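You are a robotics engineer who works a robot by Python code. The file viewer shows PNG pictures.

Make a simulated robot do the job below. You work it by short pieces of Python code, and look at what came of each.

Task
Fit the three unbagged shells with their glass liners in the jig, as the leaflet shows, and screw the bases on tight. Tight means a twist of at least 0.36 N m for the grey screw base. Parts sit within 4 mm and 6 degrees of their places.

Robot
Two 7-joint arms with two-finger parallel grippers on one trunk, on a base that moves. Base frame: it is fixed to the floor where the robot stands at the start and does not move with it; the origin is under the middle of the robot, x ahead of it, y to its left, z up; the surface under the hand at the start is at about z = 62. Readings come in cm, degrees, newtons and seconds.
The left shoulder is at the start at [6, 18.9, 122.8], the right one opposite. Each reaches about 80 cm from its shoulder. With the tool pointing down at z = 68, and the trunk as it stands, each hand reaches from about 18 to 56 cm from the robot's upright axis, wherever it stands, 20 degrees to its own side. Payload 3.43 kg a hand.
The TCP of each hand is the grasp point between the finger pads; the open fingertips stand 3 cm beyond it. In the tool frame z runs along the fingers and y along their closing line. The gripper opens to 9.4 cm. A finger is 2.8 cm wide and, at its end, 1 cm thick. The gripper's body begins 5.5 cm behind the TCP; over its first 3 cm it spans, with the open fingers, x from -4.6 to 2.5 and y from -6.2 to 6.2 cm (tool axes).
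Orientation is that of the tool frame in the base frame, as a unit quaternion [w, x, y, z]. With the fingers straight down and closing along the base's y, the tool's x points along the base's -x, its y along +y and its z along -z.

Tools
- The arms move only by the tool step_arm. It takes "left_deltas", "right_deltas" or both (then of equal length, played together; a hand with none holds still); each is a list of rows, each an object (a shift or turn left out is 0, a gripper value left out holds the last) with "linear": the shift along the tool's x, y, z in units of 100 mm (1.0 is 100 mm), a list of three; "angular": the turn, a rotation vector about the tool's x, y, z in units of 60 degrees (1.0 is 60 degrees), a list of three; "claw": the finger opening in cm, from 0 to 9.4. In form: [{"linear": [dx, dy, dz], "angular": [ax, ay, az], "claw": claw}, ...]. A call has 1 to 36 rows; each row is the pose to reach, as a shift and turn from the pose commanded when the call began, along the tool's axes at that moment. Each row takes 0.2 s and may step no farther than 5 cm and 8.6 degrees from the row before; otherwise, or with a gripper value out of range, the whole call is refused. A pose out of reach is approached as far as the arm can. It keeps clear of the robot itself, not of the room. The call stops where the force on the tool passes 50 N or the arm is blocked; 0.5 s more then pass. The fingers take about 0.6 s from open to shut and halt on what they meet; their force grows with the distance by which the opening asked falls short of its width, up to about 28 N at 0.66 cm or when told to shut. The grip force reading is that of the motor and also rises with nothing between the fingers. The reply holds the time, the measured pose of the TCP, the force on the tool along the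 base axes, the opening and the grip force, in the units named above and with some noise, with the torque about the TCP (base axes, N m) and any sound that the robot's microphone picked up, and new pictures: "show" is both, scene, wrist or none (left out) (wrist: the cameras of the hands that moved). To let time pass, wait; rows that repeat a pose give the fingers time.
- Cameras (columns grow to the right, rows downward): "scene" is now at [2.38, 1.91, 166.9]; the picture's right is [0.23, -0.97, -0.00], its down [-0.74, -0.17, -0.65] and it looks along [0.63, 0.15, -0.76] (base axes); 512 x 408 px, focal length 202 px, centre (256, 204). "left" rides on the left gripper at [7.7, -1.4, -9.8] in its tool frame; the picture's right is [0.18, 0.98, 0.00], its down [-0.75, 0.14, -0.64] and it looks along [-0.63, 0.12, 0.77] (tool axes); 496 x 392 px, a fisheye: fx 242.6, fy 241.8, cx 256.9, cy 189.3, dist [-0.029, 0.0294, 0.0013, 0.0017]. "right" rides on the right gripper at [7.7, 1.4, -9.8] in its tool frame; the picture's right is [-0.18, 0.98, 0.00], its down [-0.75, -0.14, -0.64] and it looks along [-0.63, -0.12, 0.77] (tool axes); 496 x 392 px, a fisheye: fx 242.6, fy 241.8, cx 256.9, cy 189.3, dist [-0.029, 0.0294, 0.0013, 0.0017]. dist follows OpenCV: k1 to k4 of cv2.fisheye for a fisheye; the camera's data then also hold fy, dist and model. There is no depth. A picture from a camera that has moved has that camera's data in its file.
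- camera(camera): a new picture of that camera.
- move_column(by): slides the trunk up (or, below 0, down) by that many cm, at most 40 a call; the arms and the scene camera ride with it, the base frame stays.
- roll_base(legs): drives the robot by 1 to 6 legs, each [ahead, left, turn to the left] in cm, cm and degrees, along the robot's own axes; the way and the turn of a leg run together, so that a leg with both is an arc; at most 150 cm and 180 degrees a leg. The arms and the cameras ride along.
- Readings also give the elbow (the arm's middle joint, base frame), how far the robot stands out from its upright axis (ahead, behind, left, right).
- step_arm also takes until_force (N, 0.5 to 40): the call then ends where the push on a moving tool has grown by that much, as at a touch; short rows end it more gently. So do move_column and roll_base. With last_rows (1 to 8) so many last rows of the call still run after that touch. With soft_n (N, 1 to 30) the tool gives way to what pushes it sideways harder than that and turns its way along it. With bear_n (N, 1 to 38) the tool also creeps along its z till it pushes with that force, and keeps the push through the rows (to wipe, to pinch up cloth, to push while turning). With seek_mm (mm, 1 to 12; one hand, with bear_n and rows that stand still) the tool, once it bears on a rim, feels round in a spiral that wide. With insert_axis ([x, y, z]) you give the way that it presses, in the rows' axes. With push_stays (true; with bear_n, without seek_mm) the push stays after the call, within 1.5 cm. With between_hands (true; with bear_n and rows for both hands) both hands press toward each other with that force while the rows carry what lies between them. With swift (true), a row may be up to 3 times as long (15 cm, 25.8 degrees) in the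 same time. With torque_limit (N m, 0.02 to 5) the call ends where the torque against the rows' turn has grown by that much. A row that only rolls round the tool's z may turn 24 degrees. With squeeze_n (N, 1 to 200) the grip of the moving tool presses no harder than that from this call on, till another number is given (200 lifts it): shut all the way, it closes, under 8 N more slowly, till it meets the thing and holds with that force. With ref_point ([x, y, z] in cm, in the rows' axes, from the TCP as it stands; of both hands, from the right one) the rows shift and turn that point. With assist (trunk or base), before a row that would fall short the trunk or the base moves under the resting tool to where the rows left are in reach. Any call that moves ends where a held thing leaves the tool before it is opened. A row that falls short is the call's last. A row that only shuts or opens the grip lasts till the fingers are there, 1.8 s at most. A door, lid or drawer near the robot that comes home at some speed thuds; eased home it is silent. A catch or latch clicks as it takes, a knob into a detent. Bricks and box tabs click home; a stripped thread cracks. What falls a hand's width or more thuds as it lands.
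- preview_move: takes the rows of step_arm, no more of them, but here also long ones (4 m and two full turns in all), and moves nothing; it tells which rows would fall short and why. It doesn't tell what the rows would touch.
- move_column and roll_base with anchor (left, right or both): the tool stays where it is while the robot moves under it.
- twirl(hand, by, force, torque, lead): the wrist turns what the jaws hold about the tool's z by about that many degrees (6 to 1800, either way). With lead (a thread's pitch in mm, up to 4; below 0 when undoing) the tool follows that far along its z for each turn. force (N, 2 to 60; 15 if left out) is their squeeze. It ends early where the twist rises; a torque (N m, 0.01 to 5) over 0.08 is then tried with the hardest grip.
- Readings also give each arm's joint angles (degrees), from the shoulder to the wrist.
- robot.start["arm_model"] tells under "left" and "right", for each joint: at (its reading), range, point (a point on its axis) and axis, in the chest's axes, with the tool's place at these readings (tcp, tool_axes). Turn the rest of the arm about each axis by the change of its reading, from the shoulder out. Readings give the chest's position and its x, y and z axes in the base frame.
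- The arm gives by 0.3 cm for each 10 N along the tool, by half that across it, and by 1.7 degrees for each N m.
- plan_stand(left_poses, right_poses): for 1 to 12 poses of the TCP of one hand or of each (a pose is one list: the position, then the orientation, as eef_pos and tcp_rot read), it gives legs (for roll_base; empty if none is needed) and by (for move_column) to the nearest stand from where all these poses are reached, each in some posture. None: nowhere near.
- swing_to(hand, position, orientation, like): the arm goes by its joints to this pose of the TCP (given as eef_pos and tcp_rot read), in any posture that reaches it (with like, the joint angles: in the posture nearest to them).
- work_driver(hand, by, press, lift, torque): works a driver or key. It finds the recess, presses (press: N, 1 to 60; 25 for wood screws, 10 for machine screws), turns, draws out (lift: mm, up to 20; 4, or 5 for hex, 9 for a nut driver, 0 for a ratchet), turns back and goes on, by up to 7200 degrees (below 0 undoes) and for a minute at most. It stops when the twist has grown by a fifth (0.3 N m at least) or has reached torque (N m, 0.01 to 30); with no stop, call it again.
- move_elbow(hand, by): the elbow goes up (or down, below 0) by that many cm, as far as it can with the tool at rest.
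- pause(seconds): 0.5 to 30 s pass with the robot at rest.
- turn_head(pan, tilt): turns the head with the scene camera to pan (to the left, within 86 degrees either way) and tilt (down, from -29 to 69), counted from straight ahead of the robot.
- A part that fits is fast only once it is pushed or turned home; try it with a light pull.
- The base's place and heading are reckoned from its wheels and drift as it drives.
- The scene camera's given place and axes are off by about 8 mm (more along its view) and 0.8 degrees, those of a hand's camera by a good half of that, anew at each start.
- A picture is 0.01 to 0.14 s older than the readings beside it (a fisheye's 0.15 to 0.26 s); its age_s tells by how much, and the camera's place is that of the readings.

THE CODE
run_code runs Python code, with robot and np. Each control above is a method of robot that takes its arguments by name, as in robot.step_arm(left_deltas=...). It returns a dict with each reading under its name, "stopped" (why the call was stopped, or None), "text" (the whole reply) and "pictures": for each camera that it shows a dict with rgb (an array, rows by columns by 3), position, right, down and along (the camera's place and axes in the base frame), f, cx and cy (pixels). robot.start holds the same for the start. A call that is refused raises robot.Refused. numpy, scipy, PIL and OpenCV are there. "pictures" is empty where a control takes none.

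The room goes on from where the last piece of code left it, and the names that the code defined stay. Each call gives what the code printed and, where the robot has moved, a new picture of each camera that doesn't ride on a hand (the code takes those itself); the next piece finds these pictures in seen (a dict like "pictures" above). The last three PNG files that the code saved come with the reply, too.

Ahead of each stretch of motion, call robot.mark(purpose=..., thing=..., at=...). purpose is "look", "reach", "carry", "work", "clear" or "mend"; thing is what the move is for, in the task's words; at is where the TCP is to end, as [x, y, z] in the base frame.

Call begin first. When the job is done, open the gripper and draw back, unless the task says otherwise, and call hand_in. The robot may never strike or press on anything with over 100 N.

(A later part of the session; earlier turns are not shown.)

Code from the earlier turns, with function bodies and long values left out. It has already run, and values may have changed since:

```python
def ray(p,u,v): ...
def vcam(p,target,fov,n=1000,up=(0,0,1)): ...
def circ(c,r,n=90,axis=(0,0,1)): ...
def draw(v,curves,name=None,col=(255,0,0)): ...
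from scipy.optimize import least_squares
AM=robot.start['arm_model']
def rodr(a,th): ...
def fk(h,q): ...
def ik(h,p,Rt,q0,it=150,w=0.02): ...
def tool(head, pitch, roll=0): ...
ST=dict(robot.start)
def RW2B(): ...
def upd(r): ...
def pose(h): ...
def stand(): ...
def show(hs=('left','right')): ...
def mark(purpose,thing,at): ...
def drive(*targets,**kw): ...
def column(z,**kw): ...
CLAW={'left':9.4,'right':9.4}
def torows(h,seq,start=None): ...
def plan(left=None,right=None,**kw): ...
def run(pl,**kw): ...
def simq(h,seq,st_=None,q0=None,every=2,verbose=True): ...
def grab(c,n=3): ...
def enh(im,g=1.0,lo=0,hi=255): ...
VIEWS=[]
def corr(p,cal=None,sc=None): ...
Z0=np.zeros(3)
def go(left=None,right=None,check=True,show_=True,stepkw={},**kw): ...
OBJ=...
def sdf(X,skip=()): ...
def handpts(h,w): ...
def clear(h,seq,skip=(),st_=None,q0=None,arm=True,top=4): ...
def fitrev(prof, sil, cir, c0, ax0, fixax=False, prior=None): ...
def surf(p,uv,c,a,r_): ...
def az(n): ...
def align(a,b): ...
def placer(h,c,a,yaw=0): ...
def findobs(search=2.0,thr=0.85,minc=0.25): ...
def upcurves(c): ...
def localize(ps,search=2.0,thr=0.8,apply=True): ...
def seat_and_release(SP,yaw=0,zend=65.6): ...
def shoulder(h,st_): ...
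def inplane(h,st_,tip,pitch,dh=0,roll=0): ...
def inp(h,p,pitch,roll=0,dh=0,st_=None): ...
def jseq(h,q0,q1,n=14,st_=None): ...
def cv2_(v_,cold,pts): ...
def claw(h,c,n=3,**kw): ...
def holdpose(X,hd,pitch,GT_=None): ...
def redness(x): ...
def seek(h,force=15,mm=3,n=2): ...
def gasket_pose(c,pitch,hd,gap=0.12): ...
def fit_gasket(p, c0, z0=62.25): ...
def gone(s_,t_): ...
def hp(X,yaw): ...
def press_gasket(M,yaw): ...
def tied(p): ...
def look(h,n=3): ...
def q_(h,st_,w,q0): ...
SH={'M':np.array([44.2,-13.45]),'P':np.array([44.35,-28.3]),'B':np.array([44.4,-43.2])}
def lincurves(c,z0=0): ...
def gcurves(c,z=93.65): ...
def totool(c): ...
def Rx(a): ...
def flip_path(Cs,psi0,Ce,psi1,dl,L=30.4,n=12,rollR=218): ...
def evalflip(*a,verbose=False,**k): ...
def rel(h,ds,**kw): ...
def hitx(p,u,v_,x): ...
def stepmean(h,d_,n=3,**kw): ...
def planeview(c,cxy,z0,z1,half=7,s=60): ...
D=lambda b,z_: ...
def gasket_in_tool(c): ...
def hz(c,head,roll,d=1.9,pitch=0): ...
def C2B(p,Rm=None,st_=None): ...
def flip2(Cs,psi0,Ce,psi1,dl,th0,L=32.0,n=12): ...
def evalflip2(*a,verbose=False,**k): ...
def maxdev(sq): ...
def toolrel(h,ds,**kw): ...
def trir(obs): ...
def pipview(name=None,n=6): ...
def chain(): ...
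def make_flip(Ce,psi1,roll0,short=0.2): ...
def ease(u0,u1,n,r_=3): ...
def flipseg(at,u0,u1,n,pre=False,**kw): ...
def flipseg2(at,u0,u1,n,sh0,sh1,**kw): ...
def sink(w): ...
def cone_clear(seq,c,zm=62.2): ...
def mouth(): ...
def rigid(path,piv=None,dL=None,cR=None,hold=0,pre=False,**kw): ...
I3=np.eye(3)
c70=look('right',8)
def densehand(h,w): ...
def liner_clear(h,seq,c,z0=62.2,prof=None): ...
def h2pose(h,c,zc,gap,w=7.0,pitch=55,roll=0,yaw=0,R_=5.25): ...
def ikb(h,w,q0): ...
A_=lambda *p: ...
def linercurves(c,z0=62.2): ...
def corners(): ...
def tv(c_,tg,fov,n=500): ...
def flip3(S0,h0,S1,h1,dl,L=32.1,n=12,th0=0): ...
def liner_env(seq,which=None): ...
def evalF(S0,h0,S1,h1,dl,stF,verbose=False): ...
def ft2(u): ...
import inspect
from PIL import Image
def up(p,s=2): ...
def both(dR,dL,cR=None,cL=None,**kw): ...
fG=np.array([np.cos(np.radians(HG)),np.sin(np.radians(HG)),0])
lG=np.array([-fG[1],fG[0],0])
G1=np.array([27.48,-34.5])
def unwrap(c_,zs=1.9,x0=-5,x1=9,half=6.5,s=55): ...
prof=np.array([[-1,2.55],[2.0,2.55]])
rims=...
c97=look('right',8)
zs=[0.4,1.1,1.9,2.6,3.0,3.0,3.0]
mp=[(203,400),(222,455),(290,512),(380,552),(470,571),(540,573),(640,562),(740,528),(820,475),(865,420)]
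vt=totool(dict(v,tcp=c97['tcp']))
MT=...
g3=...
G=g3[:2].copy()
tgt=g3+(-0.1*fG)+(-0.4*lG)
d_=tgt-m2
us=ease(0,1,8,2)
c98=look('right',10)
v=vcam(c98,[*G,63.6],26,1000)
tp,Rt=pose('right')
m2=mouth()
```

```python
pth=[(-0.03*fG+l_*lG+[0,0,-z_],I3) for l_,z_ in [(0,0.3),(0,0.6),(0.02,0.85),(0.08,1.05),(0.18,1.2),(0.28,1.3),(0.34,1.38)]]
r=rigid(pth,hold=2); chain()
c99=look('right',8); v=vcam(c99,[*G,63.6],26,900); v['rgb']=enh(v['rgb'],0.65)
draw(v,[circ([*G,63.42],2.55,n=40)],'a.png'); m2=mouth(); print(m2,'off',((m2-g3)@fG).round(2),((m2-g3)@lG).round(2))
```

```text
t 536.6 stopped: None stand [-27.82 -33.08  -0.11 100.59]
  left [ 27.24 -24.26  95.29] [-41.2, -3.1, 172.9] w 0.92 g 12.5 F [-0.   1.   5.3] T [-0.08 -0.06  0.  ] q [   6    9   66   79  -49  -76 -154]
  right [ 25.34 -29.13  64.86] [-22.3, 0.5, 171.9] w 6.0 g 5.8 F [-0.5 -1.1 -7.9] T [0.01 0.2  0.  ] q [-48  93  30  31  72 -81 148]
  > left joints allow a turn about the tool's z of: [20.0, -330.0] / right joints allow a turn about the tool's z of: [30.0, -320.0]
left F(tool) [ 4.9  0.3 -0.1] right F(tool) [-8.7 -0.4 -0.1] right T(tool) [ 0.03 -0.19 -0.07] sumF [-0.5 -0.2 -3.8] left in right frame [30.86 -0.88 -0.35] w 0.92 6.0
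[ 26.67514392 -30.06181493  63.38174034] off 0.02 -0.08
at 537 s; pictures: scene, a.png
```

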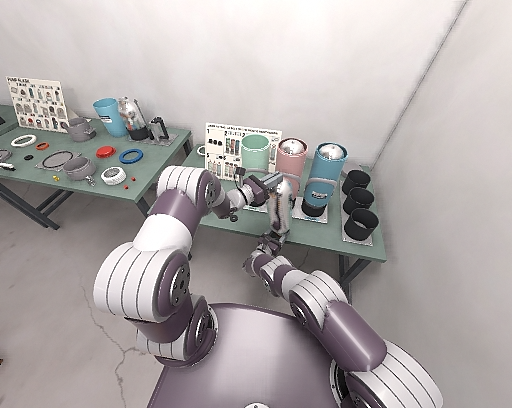

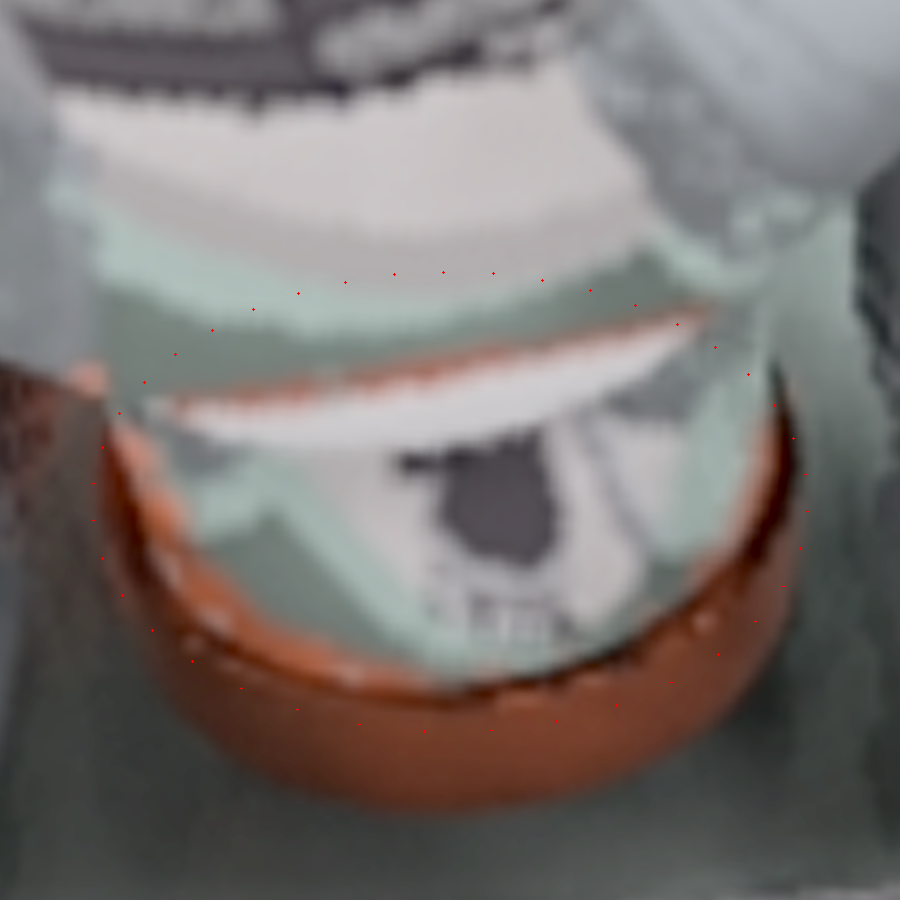

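```python
pth=[(np.array([0,0,-z_]),rodr(fG,np.radians(a_))) for a_,z_ in [(1,0.05),(3,0.12),(5.2,0.2),(7.2,0.3),(8,0.45),(8,0.65),(8,0.85),(8,1.0)]]
r=rigid(pth,dL=[(0,0,0),(0,0,-0.05),(0,0,-0.1)],hold=2); chain()
c100=look('right',8); v=vcam(c100,[*G,63.6],30,900); v['rgb']=enh(v['rgb'],0.65); draw(v,[],'a.png'); print(mouth())
```

```text
t 538.3 stopped: stopped in row 7 (right hand): the held thing left the tool; the commanded pose is now the measured one stand [-2.788e+01 -3.310e+01 -1.000e-01  1.006e+02]
  left [ 25.53 -28.57  95.28] [-41.2, -0.7, -179.5] w 0.67 g 5.2 F [ 0.7 -0.9 -0.6] T [-0.05  0.   -0.03] q [  -1    4   68   82  -43  -72 -164]
  right [ 25.09 -28.96  64.24] [-21.9, 1.0, -180.0] w 6.41 g 11.4 F [-0.4 -1.  -3.4] T [ 0.12  0.1  -0.1 ] q [-47  94  31  29  71 -80 156]
  > left joints allow a turn about the tool's z of: [10.0, -340.0] / right joints allow a turn about the tool's z of: [20.0, -330.0] / heard: snap / stopped in row 7 (right hand): the held thing left the tool; the commanded pose is now the measured one
left F(tool) [-0.6  0.2  1.1] right F(tool) [-3.4  1.1  0.1] right T(tool) [-0.1  -0.14  0.07] sumF [ 0.3 -2.  -4. ] left in right frame [31.04 -0.53 -0.26] w 0.67 6.41
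[ 26.49231594 -29.68423086  62.71309307]
at 538 s; pictures: scene, a.png
```

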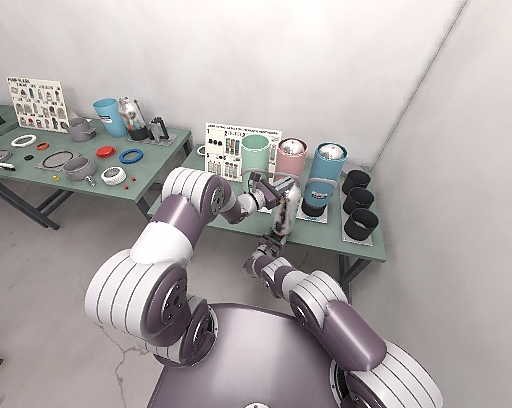

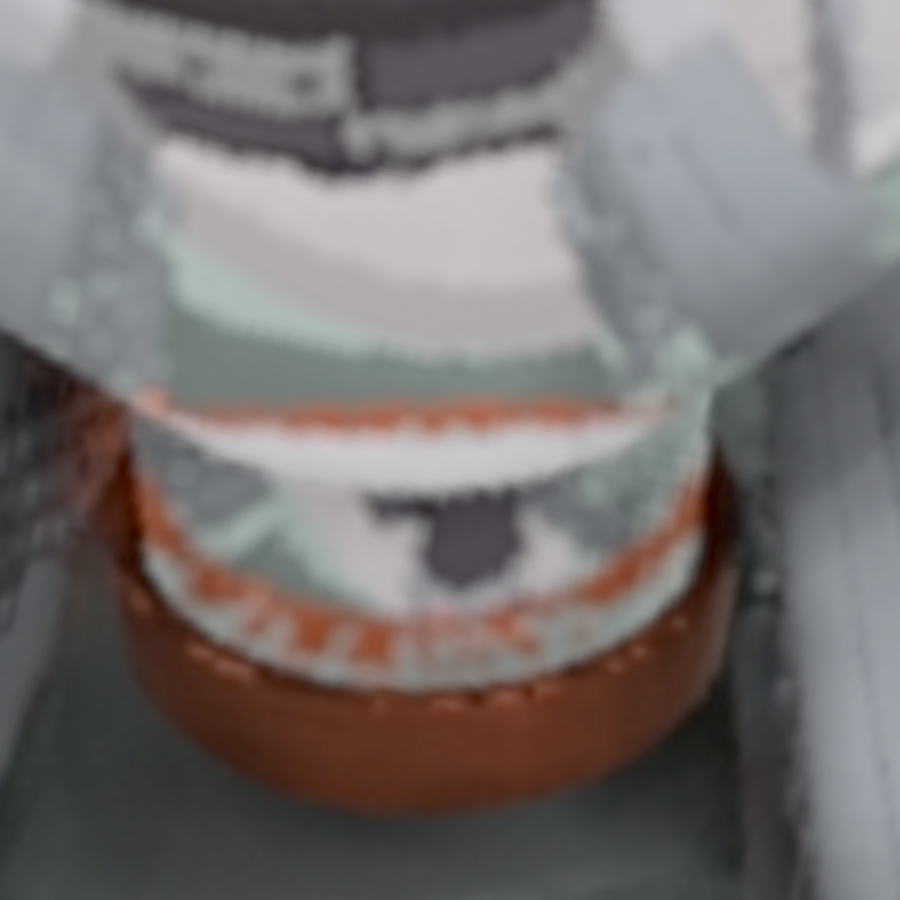

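```python
r=upd(robot.pause(seconds=0.5)); show(); chain()
c100=look('right',8); v=vcam(c100,[*G,63.6],30,800); v['rgb']=enh(v['rgb'],0.65)
vq=vcam(c70,[*G1,63.6],30,800); vq['rgb']=enh(vq['rgb'],0.65)
Image.fromarray(np.hstack([draw(v,[circ([*G,62.35],2.55,n=40)]),draw(vq,[circ([*G1,62.35],2.55,n=40)])])).save('a.png')
```

```text
t 538.9 stopped: None stand [-27.82 -33.1   -0.11 100.59]
  left [ 25.74 -28.45  95.51] [-41.4, -1.0, -179.4] w 0.6 g 23.6 F [-0.3 -0.4  3.8] T [-0.04 -0.07 -0.05] q [  -1    4   68   82  -43  -72 -164]
  right [ 25.07 -29.25  64.49] [-21.9, 1.1, 179.8] w 6.3 g 17.2 F [-0.1  0.3 -7.7] T [0.05 0.16 0.02] q [-47  93  32  30  72 -80 156]
left F(tool) [ 1.5 -0.1 -0.6] right F(tool) [-4.9  0.1 -0.4] right T(tool) [ 0.02 -0.17 -0.02] sumF [-0.9  0.5 -3.4] left in right frame [31.02 -0.9  -0.29] w 0.6 6.3
at 539 s; pictures: scene, a.png
```

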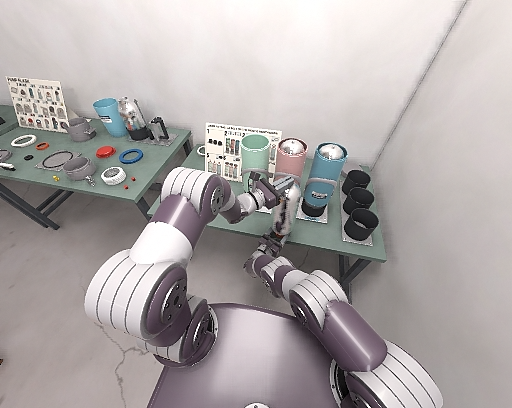

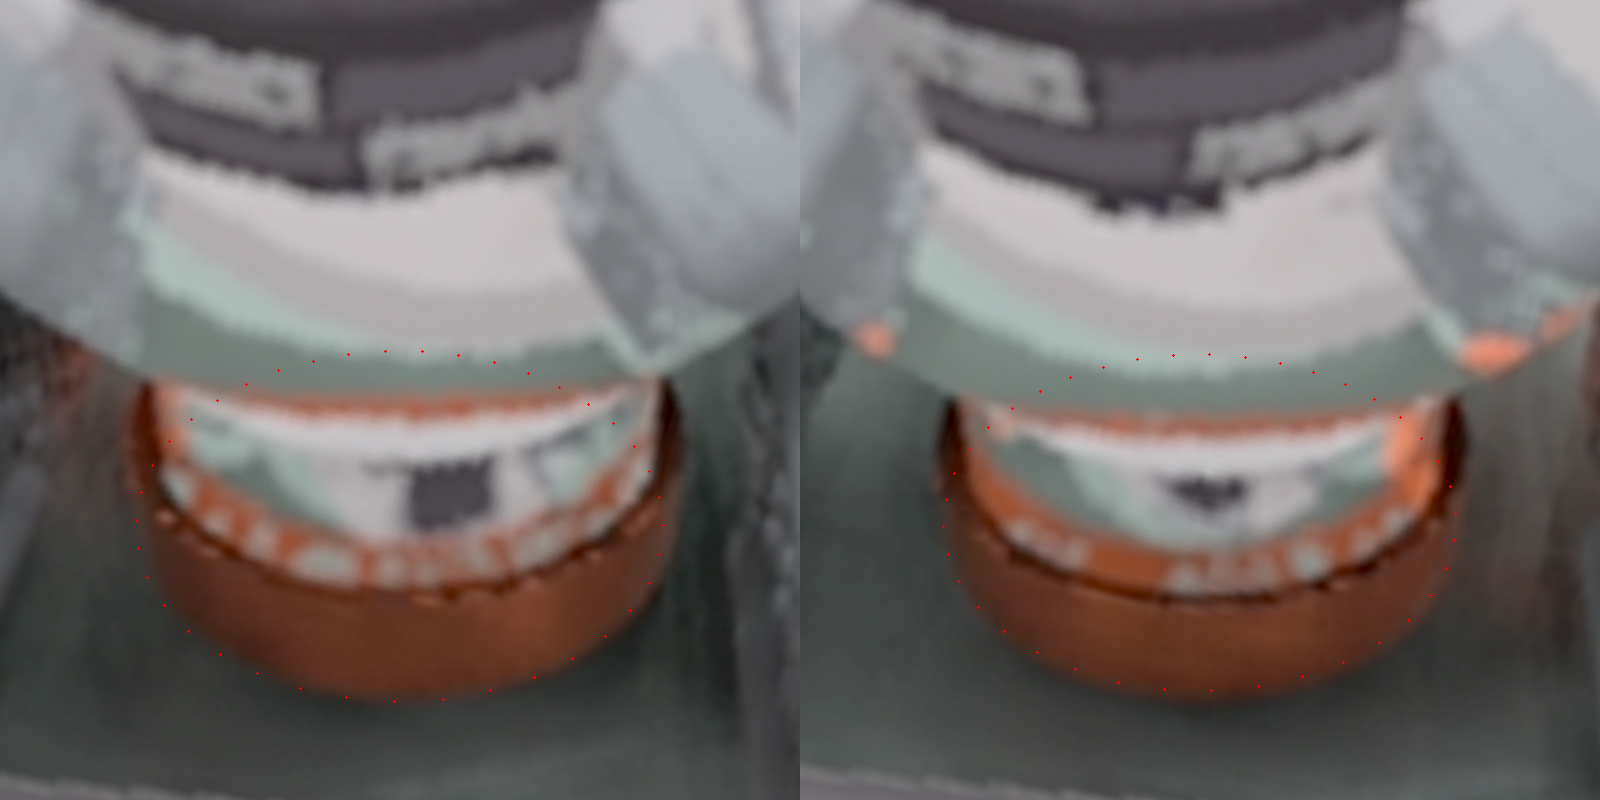

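```python
OBJ.pop('gasket',None)
LS=np.array([26.68,-29.98]); dS=np.r_[LS-[27.38,-34.38],0]
preR=h2pose('right',LS,89.6,2.0); preL=h2pose('left',LS,89.9,2.0,roll=180)
tl,Rl=pose('left'); tp,Rt=pose('right'); f=Rt[:,2].copy(); f[2]=0; f/=np.linalg.norm(f)
WR=[(tp-0.3*f+[0,0,-0.35],Rt,8.6),(tp-7.0*f+[0,0,0.6],tool(-19,0,177),8.6),(A_(16.4,-38,70)+dS,tool(0,0,145),8),(A_(17,-45,78)+dS,tool(30,5,105),7),(A_(20.5,-48,86)+dS,tool(62,20,60),7),(A_(25.3,-47,91)+dS,tool(85,42,20),7),(*preR,7)]
WL=[(tl+[0,0,-0.3],Rl,0.0),(tl+[0,0,-0.1],Rl,1.8),(tl+[0,0,0.9],Rl,2.5),(tl+[0,0.8,2.4],tool(-60,4,180),4.5),(A_(26.6,-28.5,97.2)+dS,tool(-74,22,180),7),(A_(27.2,-26,94)+dS,tool(-86,45,180),7),(*preL,7)]
CLAW['left']=0.0; CLAW['right']=6.0
kw=dict(vl=[0.4,3,4.2,4.2,4.2,4.2,3],va=11,win=2)
pl=plan(right=WR,left=WL,**kw)
pre_={'right':[(tp+[0,0,-0.2],Rt,None),(tp+[0,0,-0.3],Rt,None)],'left':[(tl+[0,0,-0.2],Rl,None),(tl+[0,0,-0.3],Rl,None)]}
pl['right']=pre_['right']+[(p+[0,0,min(0,-0.3-(p-tp)[2])] if i<3 else p,R_,8.6 if i<5 else w_) for i,(p,R_,w_) in enumerate(pl['right'])]
pl['left']=pre_['left']+[(tl+[0,0,-0.3] if i<2 else p,R_,None if i<1 else max(w_,1.9)) for i,(p,R_,w_) in enumerate(pl['left'])]
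print(len(pl['right']))
for h in pl: print(h,liner_clear(h,pl[h],LS)); clear(h,pl[h][2:] if h=='right' else pl[h][3:],top=3)
for a_,b_ in list(zip(pl['right'],pl['left']))[:10]: print((a_[0]-tp).round(2),a_[2],(b_[0]-tl).round(2),b_[2])
t_=robot.preview_move(**{h+'_deltas':torows(h,pl[h]) for h in pl})['text']; print(t_)
```

```text
29
left [-0.1, -0.1, -0.1, 0.1, 0.0, 0.1, 0.2, 0.3, 0.6, 0.9, 1.2, 1.6, 2.0, 2.3, 2.4, 2.3, 2.4, 2.3, 2.4, 2.4, 2.2, 2.1, 2.1, 2.2, 2.2, 1.9, 1.7, 1.7, 1.7]
left clearance [(4.5, 'hand', 'mint', 25), (6.6, 'hand', 'pink', 16), (7.1, 'wrist', 'mint', 25)]
   ik err 0.0 min margin 7 min|J6| 68 end q [   6   32   27   62 -142  -68 -113]
right [-0.0, 0.1, 1.0, 1.0, 1.1, 1.7, 2.3, 2.3, 2.2, 2.6, 3.2, 3.8, 4.7, 5.8, 6.1, 5.9, 5.9, 5.8, 5.7, 5.5, 5.2, 5.0, 4.8, 4.6, 4.5, 3.9, 2.8, 2.0, 1.6]
right clearance [(0.4, 'hand', 'table', 2), (4.7, 'hand', 'blue', 26), (6.4, 'wrist', 'table', 0)]
   ik err 0.0 min margin 13 min|J6| 62 end q [  -2   38   14   72 -139  -62   70]
[ 0.   0.  -0.2] None [ 0.   0.  -0.2] None
[ 0.   0.  -0.3] None [ 0.   0.  -0.3] None
[-0.06  0.03 -0.3 ] 8.6 [ 0.   0.  -0.3] None
[-0.73  0.3  -0.3 ] 8.6 [ 0.   0.  -0.3] 1.9
[-2.62  1.06 -0.3 ] 8.6 [ 0.    0.   -0.22] 1.9
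[-5.15  1.83  0.53] 8.6 [ 0.    0.   -0.12] 1.9
[-6.87  1.24  1.5 ] 8.6 [0.   0.   0.08] 1.9
[-7.83 -0.64  2.89] 8.32002920264698 [0.   0.   0.37] 2.1266325969118554
[-8.67 -2.68  4.35] 8.142085850174196 [0.   0.   0.66] 2.337312434602904
[-9.17 -4.55  5.89] 7.951145477876669 [0.   0.06 0.97] 2.6245170649609477
every row is in reach
at 539 s; pictures: scene
```

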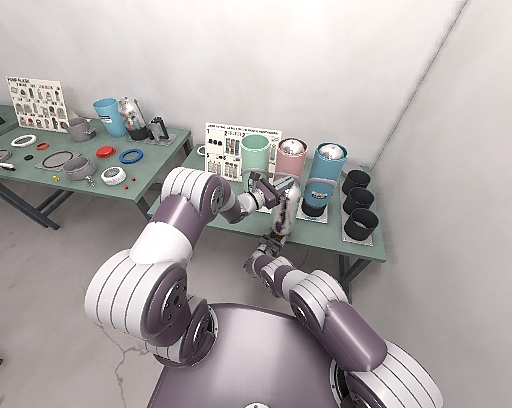

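```python
pl['right'][1]=(pl['right'][1][0],pl['right'][1][1],8.6)
pl['left'][2]=(pl['left'][2][0],pl['left'][2][1],1.9)
mark('reach','glass liner',h2pose('right',LS,89.0,0.15)[0])
r=run(pl,swift=True,squeeze_n=200); show()
cR=look('right',6); cL=look('left',6)
va_=vcam(cR,[*LS,89],70,750); vb_=vcam(cL,[*LS,91],80,750,up=(0,-1,0))
Image.fromarray(np.hstack([draw(va_,linercurves(LS)),draw(vb_,linercurves(LS))])).save('a.png')
```

```text
t 546.3 stopped: None stand [-2.7760e+01 -3.3230e+01 -1.0000e-01  1.0074e+02]
  left [ 26.45 -21.23  91.34] [-90.1, 55.1, 179.6] w 6.98 g 0.1 F [0.6 0.1 0.4] T [-0.01  0.01  0.  ] q [   6   28   36   55 -142  -69 -112]
  right [ 26.76 -38.69  90.88] [89.4, 55.0, -0.5] w 7.09 g 0.1 F [-0.4  0.8  0.3] T [ 0.01 -0.   -0.03] q [  -2   33   25   66 -140  -62   71]
  > left joints allow a turn about the tool's z of: [60.0, -280.0] / right joints allow a turn about the tool's z of: [100.0, -250.0]
at 546 s; pictures: scene, a.png
```

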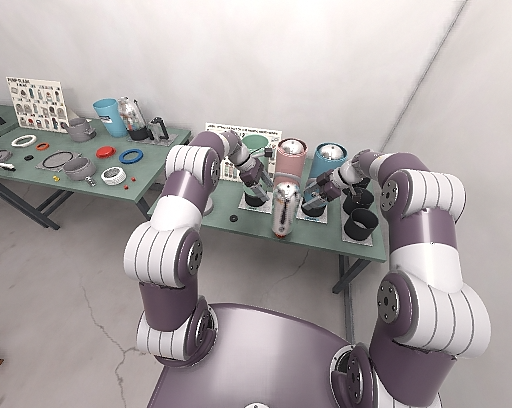

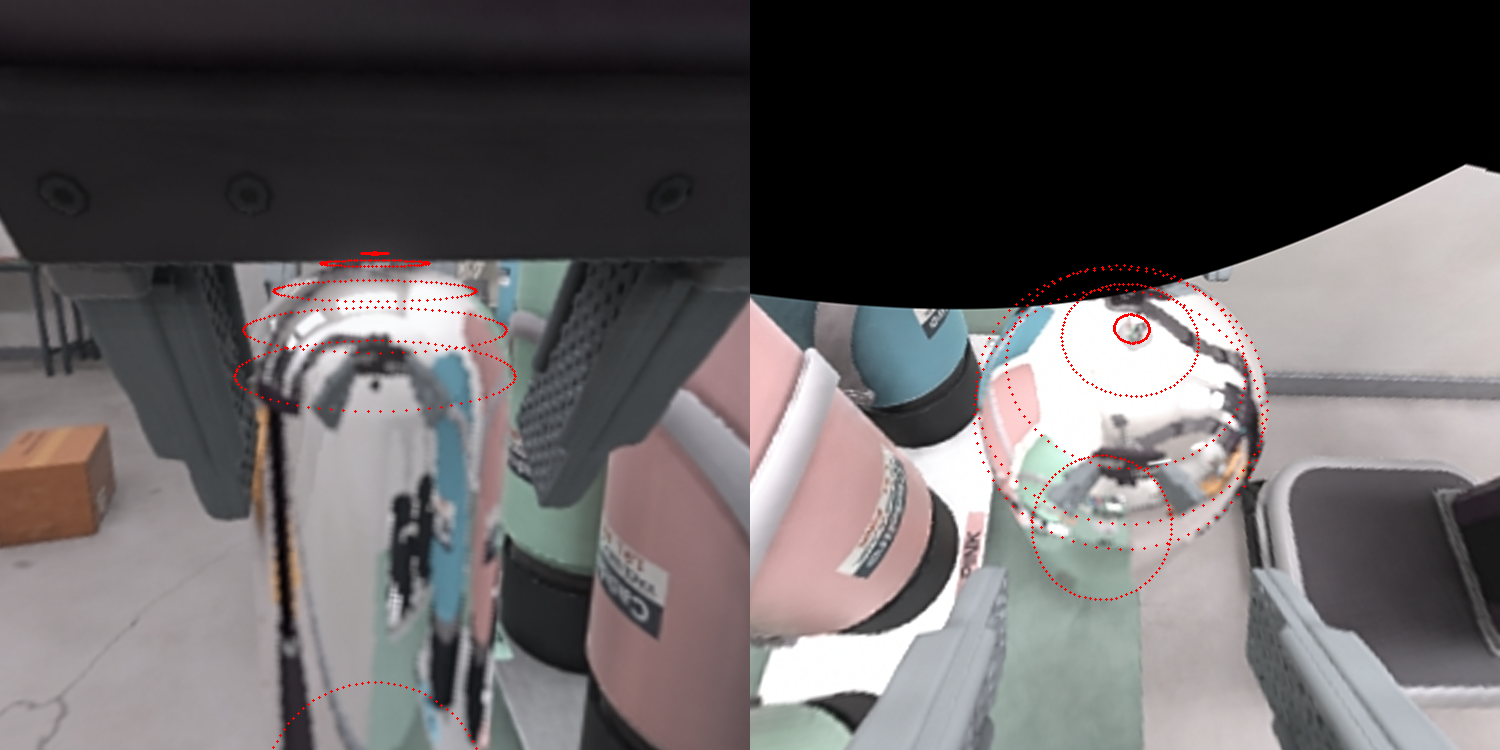

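```python
LS=np.array([26.7,-29.97])
gR=h2pose('right',LS,89.0,0.15); gL=h2pose('left',LS,89.0,0.15,roll=180)
r=go(right=[gR],left=[gL],vl=0.6,win=2)
r=upd(robot.step_arm(left_deltas=[{}]*4,right_deltas=[{}]*4,bear_n=18,between_hands=True)); show(); print(corners())
cn_=corners(); gap_=np.linalg.norm(cn_['right']-cn_['left']); print(gap_)
Fy=[(RW2B()@np.array(ST[h+'_wrist_force']))[1] for h in('left','right')]
if 7.0<gap_<7.9 and Fy[0]>14 and Fy[1]<-14:
    mark('carry','glass liner',[44.2,-20,100.5])
    r=column(stand()[3]+38.2); show()
    cn_=corners(); mid=(cn_['right']+cn_['left'])/2; print(mid)
    st_=stand(); d_=SH['M']-mid[:2]
    if not r['stopped'] and mid[2]>126.5:
        r=drive((st_[0]+d_[0]-0.35,st_[1]+d_[1],st_[2])); show()
        ps=[grab('scene',6),grab('right',4),grab('left',4)]
        print(localize(ps)); cn_=corners(); mid=(cn_['right']+cn_['left'])/2; print(stand(),mid,SH['M']-mid[:2])
        sB=corr(grab('scene',8),sc=Z0); cRb=look('right',6); cLb=look('left',6)
        lc=[circ([*mid[:2],mid[2]-26.9+h_],r_) for h_,r_ in((0,2.56),(7.5,5.17),(15,5.17))]
        a_=draw(vcam(sB,[*SH['M'],100],22,750),rims+lc); b_=draw(vcam(cRb,[*SH['M'],100],50,750),rims+lc)
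        Image.fromarray(np.hstack([a_,b_])).save('a.png')
```

```text
t 547.9 stopped: None stand [-2.7760e+01 -3.3230e+01 -1.0000e-01  1.0074e+02]
  left [ 26.81 -23.17  90.74] [-90.1, 55.1, 179.6] w 6.98 g 0.4 F [ 0.3 -1.  -1.1] T [-0.02  0.01 -0.03] q [   4   29   36   55 -142  -68 -111]
  right [ 26.53 -36.99  90.75] [89.4, 55.0, -0.5] w 7.09 g 0.0 F [ 0.7  0.1 -1.3] T [-0.08  0.01 -0.01] q [  -4   33   25   66 -139  -60   72]
  > left joints allow a turn about the tool's z of: [60.0, -280.0] / right joints allow a turn about the tool's z of: [100.0, -250.0]
t 549.2 stopped: None stand [-2.7770e+01 -3.3230e+01 -1.0000e-01  1.0074e+02]
  left [ 26.62 -23.58  90.8 ] [-90.2, 55.8, -179.9] w 7.19 g 8.0 F [-2.4 18.8  1. ] T [ 0.29 -0.02 -0.11] q [   3   28   36   55 -142  -67 -110]
  right [ 26.68 -36.51  90.8 ] [89.3, 55.5, -0.6] w 7.16 g 6.7 F [  2.8 -17.7  -0.3] T [-0.31  0.03 -0.17] q [  -5   33   24   66 -140  -60   73]
  > left joints allow a turn about the tool's z of: [60.0, -280.0] / right joints allow a turn about the tool's z of: [100.0, -250.0]
{'right': array([ 26.69803522, -33.69877988,  89.08985688]), 'left': array([ 26.60668611, -26.38640709,  89.07736051])}
7.312954023694843
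t 554.5 stopped: None stand [-2.7640e+01 -3.3200e+01 -1.0000e-01  1.3866e+02]
  left [ 26.76 -23.64 128.77] [-90.1, 55.9, -179.7] w 7.15 g 7.4 F [-3.1 15.1 -1.7] T [ 0.32 -0.13 -0.25] q [   3   28   36   56 -142  -67 -110]
  right [ 26.7  -36.44 128.76] [89.5, 55.5, -0.3] w 7.12 g 6.8 F [  3.  -16.4  -2.3] T [-0.33  0.07 -0.23] q [  -5   33   24   66 -140  -60   73]
[ 26.73488924 -30.03683185 127.04759376]
t 556.9 stopped: None stand [-1.0020e+01 -1.6260e+01 -4.0000e-02  1.3869e+02]
  left [ 44.41  -6.7  128.78] [-90.5, 55.9, 179.9] w 7.15 g 7.1 F [-1.7 16.7 -2.1] T [ 0.3  -0.07 -0.1 ] q [   3   28   36   56 -142  -67 -110]
  right [ 44.2  -19.48 128.8 ] [89.9, 55.6, -0.1] w 7.12 g 6.4 F [  2.4 -17.5  -2.6] T [-0.34  0.06 -0.21] q [  -5   33   23   66 -140  -60   73]
shift [ 0.04  0.79 -0.28] n [12 13 14] med px 0.37 sd [0.04 0.15 0.13]
[ 0.03827656  0.78626351 -0.28499881]
(np.float64(-10.058751326909345), np.float64(-15.424260376617111), np.float64(-0.32866125222996795), np.float64(138.69)) [ 44.26398858 -12.52025675 127.07060168] [-0.06398858 -0.92974325]
at 557 s; pictures: scene, a.png
```

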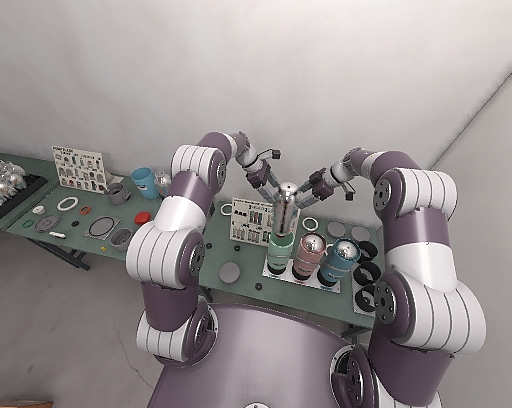

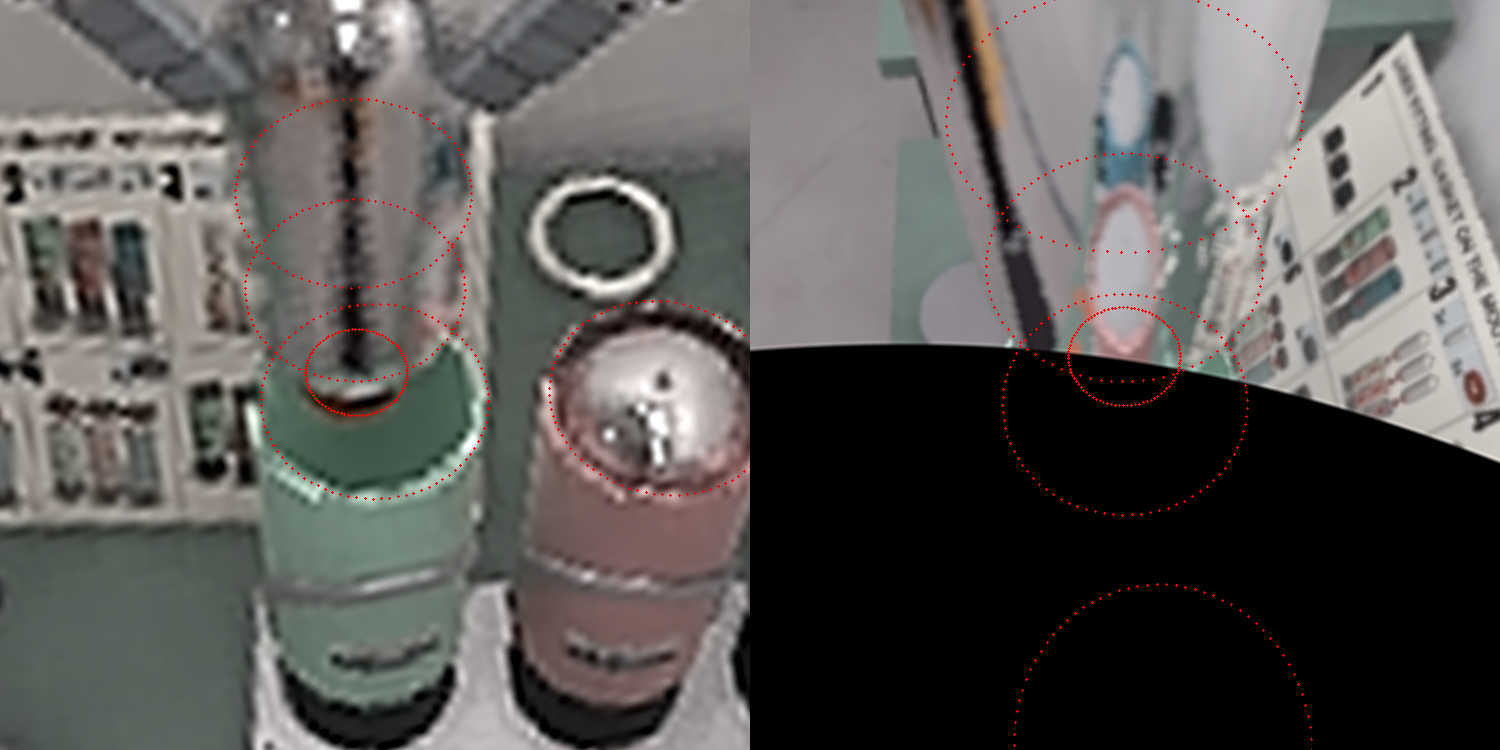

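```python
d_=np.array([0.03,-0.8,0])
r=both([d_*0.4,d_*0.8,d_,d_],[d_*0.4,d_*0.8,d_,d_],bear_n=18,between_hands=True)
cn_=corners(); mid=(cn_['right']+cn_['left'])/2; print(mid,SH['M'])
if np.linalg.norm(mid[:2]-SH['M'])<0.4:
    r=column(stand()[3]-(mid[2]-98.75)); show(); cn_=corners(); mid=(cn_['right']+cn_['left'])/2; print(mid)
sB=corr(grab('scene',6),sc=Z0); cRb=look('right',6); cLb=look('left',6)
a_=draw(vcam(cRb,[*SH['M'],98],55,750),[]); b_=draw(vcam(cLb,[*SH['M'],99],70,750,up=(0,-1,0)),[])
Image.fromarray(np.hstack([a_,b_])).save('a.png')
```

```text
t 558.0 stopped: None stand [-10.28 -15.53  -0.33 138.61]
  left [ 44.21  -6.94 128.86] [-90.5, 55.8, -179.9] w 7.15 g 6.7 F [-1.7 17.6 -2. ] T [ 0.36 -0.06 -0.1 ] q [   2   28   36   56 -142  -66 -109]
  right [ 44.09 -19.81 128.93] [89.3, 55.7, -0.3] w 7.12 g 7.2 F [  1.3 -17.   -1.7] T [-0.37  0.04 -0.14] q [  -4   33   23   66 -140  -61   73]
  > left joints allow a turn about the tool's z of: [60.0, -280.0] / right joints allow a turn about the tool's z of: [100.0, -250.0]
[ 44.14825704 -13.37351181 127.1755965 ] [ 44.2  -13.45]
t 562.1 stopped: None stand [-10.38 -15.53  -0.33 110.5 ]
  left [ 44.23  -7.13 100.78] [-90.8, 55.8, 179.9] w 7.19 g 7.6 F [-3.4 18.1  3.4] T [ 0.27  0.14 -0.19] q [   2   29   35   56 -142  -67 -109]
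  right [ 44.09 -19.71 100.55] [89.6, 55.6, -0.1] w 7.16 g 6.8 F [  1.7 -16.8  -1.1] T [-0.36  0.17 -0.15] q [  -4   33   24   66 -140  -61   73]
[ 44.14916291 -13.41909058  98.94559973]
at 562 s; pictures: scene, a.png
```

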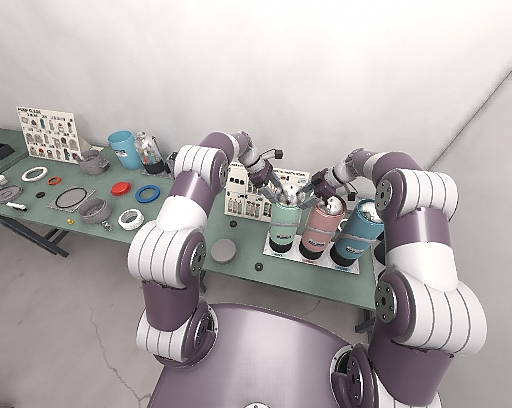

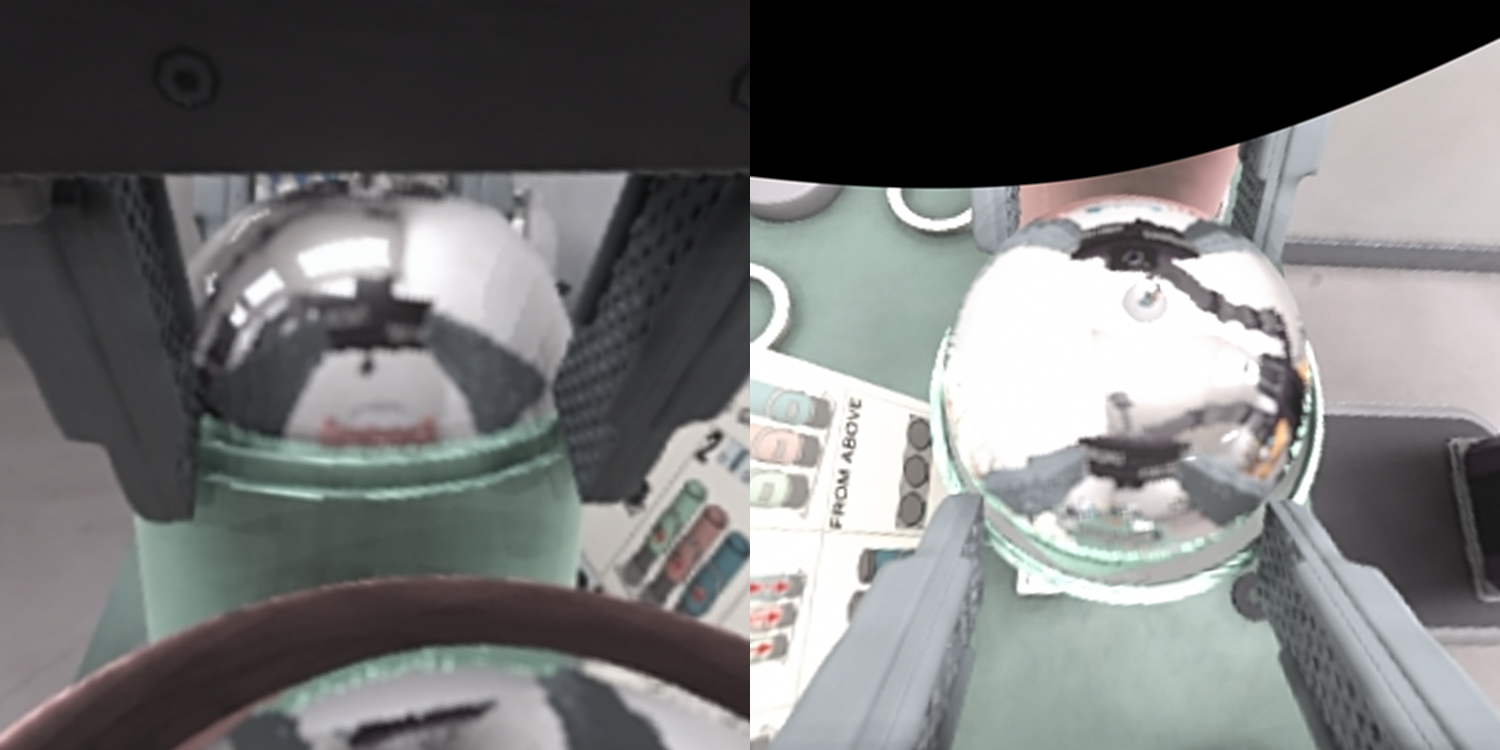

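```python
mark('clear','glass liner',pose('right')[0]+[0,-2.2,0.8])
o_=[(0.1,0.05),(0.3,0.1),(0.5,0.1),(0.7,0.1),(1.0,0.2),(1.5,0.45),(2.2,0.9)]
r=both([(0,-a_,z_) for a_,z_ in o_],[(0,a_,z_) for a_,z_ in o_])
cRb=look('right',6); cLb=look('left',6); sB=corr(grab('scene',8),sc=Z0)
Image.fromarray(planeview(cRb,SH['M'],92,104,8,60)).save('b.png')
up(sB).save('a.png')
```

```text
t 563.5 stopped: stopped in row 5 (right hand): the held thing left the tool; the commanded pose is now the measured one stand [-10.34 -15.53  -0.34 110.48]
  left [ 44.13  -6.91 100.79] [-90.9, 55.2, 179.6] w 6.92 g 0.0 F [-0.7  0.5 -0.7] T [-0.02 -0.   -0.01] q [   2   29   35   56 -142  -67 -110]
  right [ 43.97 -19.74 100.64] [89.7, 55.1, 0.0] w 7.05 g 0.0 F [-0.3  0.2  0.8] T [ 0.03 -0.03  0.  ] q [  -4   33   24   66 -139  -61   72]
  > left joints allow a turn about the tool's z of: [60.0, -280.0] / right joints allow a turn about the tool's z of: [100.0, -250.0] / stopped in row 5 (right hand): the held thing left the tool; the commanded pose is now the measured one
at 563 s; pictures: scene, b.png, a.png
```

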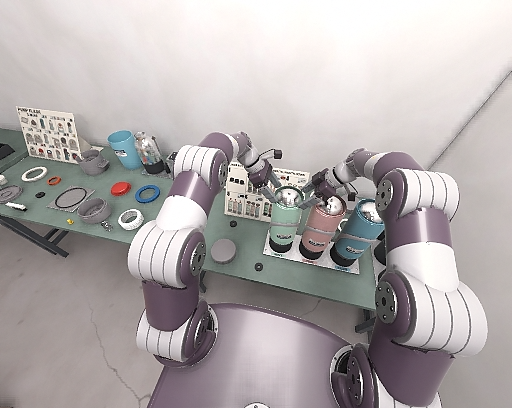

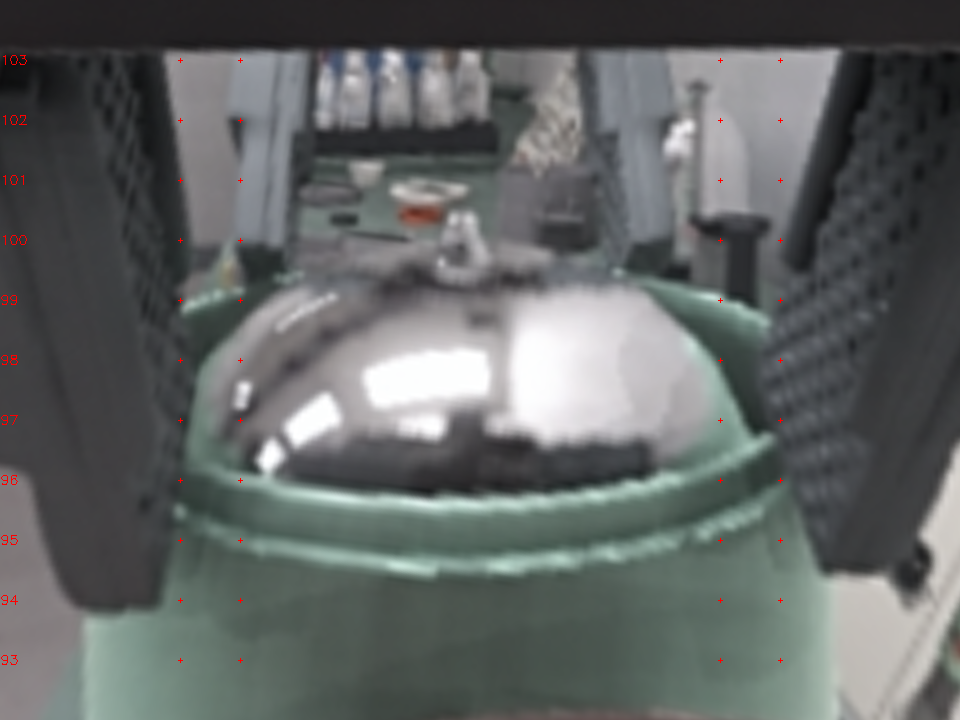

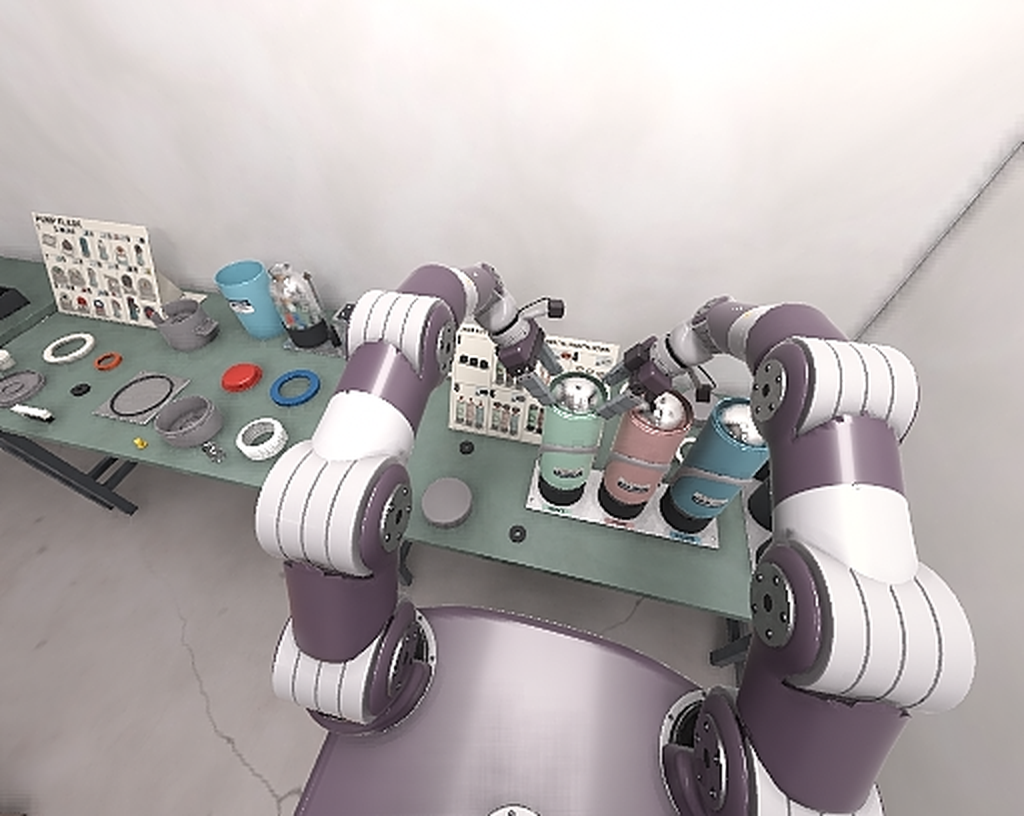

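```python
OBJ['mint']=(44.2,-13.45,6.8,69,97.9); OBJ['domeM']=(44.2,-13.45,3.5,97,100.6)
up(cL).save('a.png'); up(cLb).save('b.png')
print(cL['position'],cL['stand'],cLb['position'],cLb['stand'])
for h in('right',):
    print({k_:(np.round(v_,1).tolist() if not isinstance(v_,(str,dict)) else v_) for k_,v_ in AM[h].items()})
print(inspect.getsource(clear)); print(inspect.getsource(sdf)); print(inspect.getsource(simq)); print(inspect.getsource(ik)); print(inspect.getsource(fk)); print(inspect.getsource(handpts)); print(OBJ); print(list(VIEWS) if isinstance(VIEWS,dict) else len(VIEWS))
```

```text
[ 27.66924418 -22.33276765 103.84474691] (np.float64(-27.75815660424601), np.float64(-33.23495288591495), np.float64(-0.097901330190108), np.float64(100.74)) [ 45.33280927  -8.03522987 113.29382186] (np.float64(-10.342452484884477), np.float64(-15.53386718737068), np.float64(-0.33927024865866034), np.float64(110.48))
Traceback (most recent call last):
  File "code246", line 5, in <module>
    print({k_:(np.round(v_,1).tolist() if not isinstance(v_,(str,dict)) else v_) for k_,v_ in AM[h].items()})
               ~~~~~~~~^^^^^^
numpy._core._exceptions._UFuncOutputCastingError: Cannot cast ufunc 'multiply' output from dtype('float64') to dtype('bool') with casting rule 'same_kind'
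at 563 s; pictures: a.png, b.png
```

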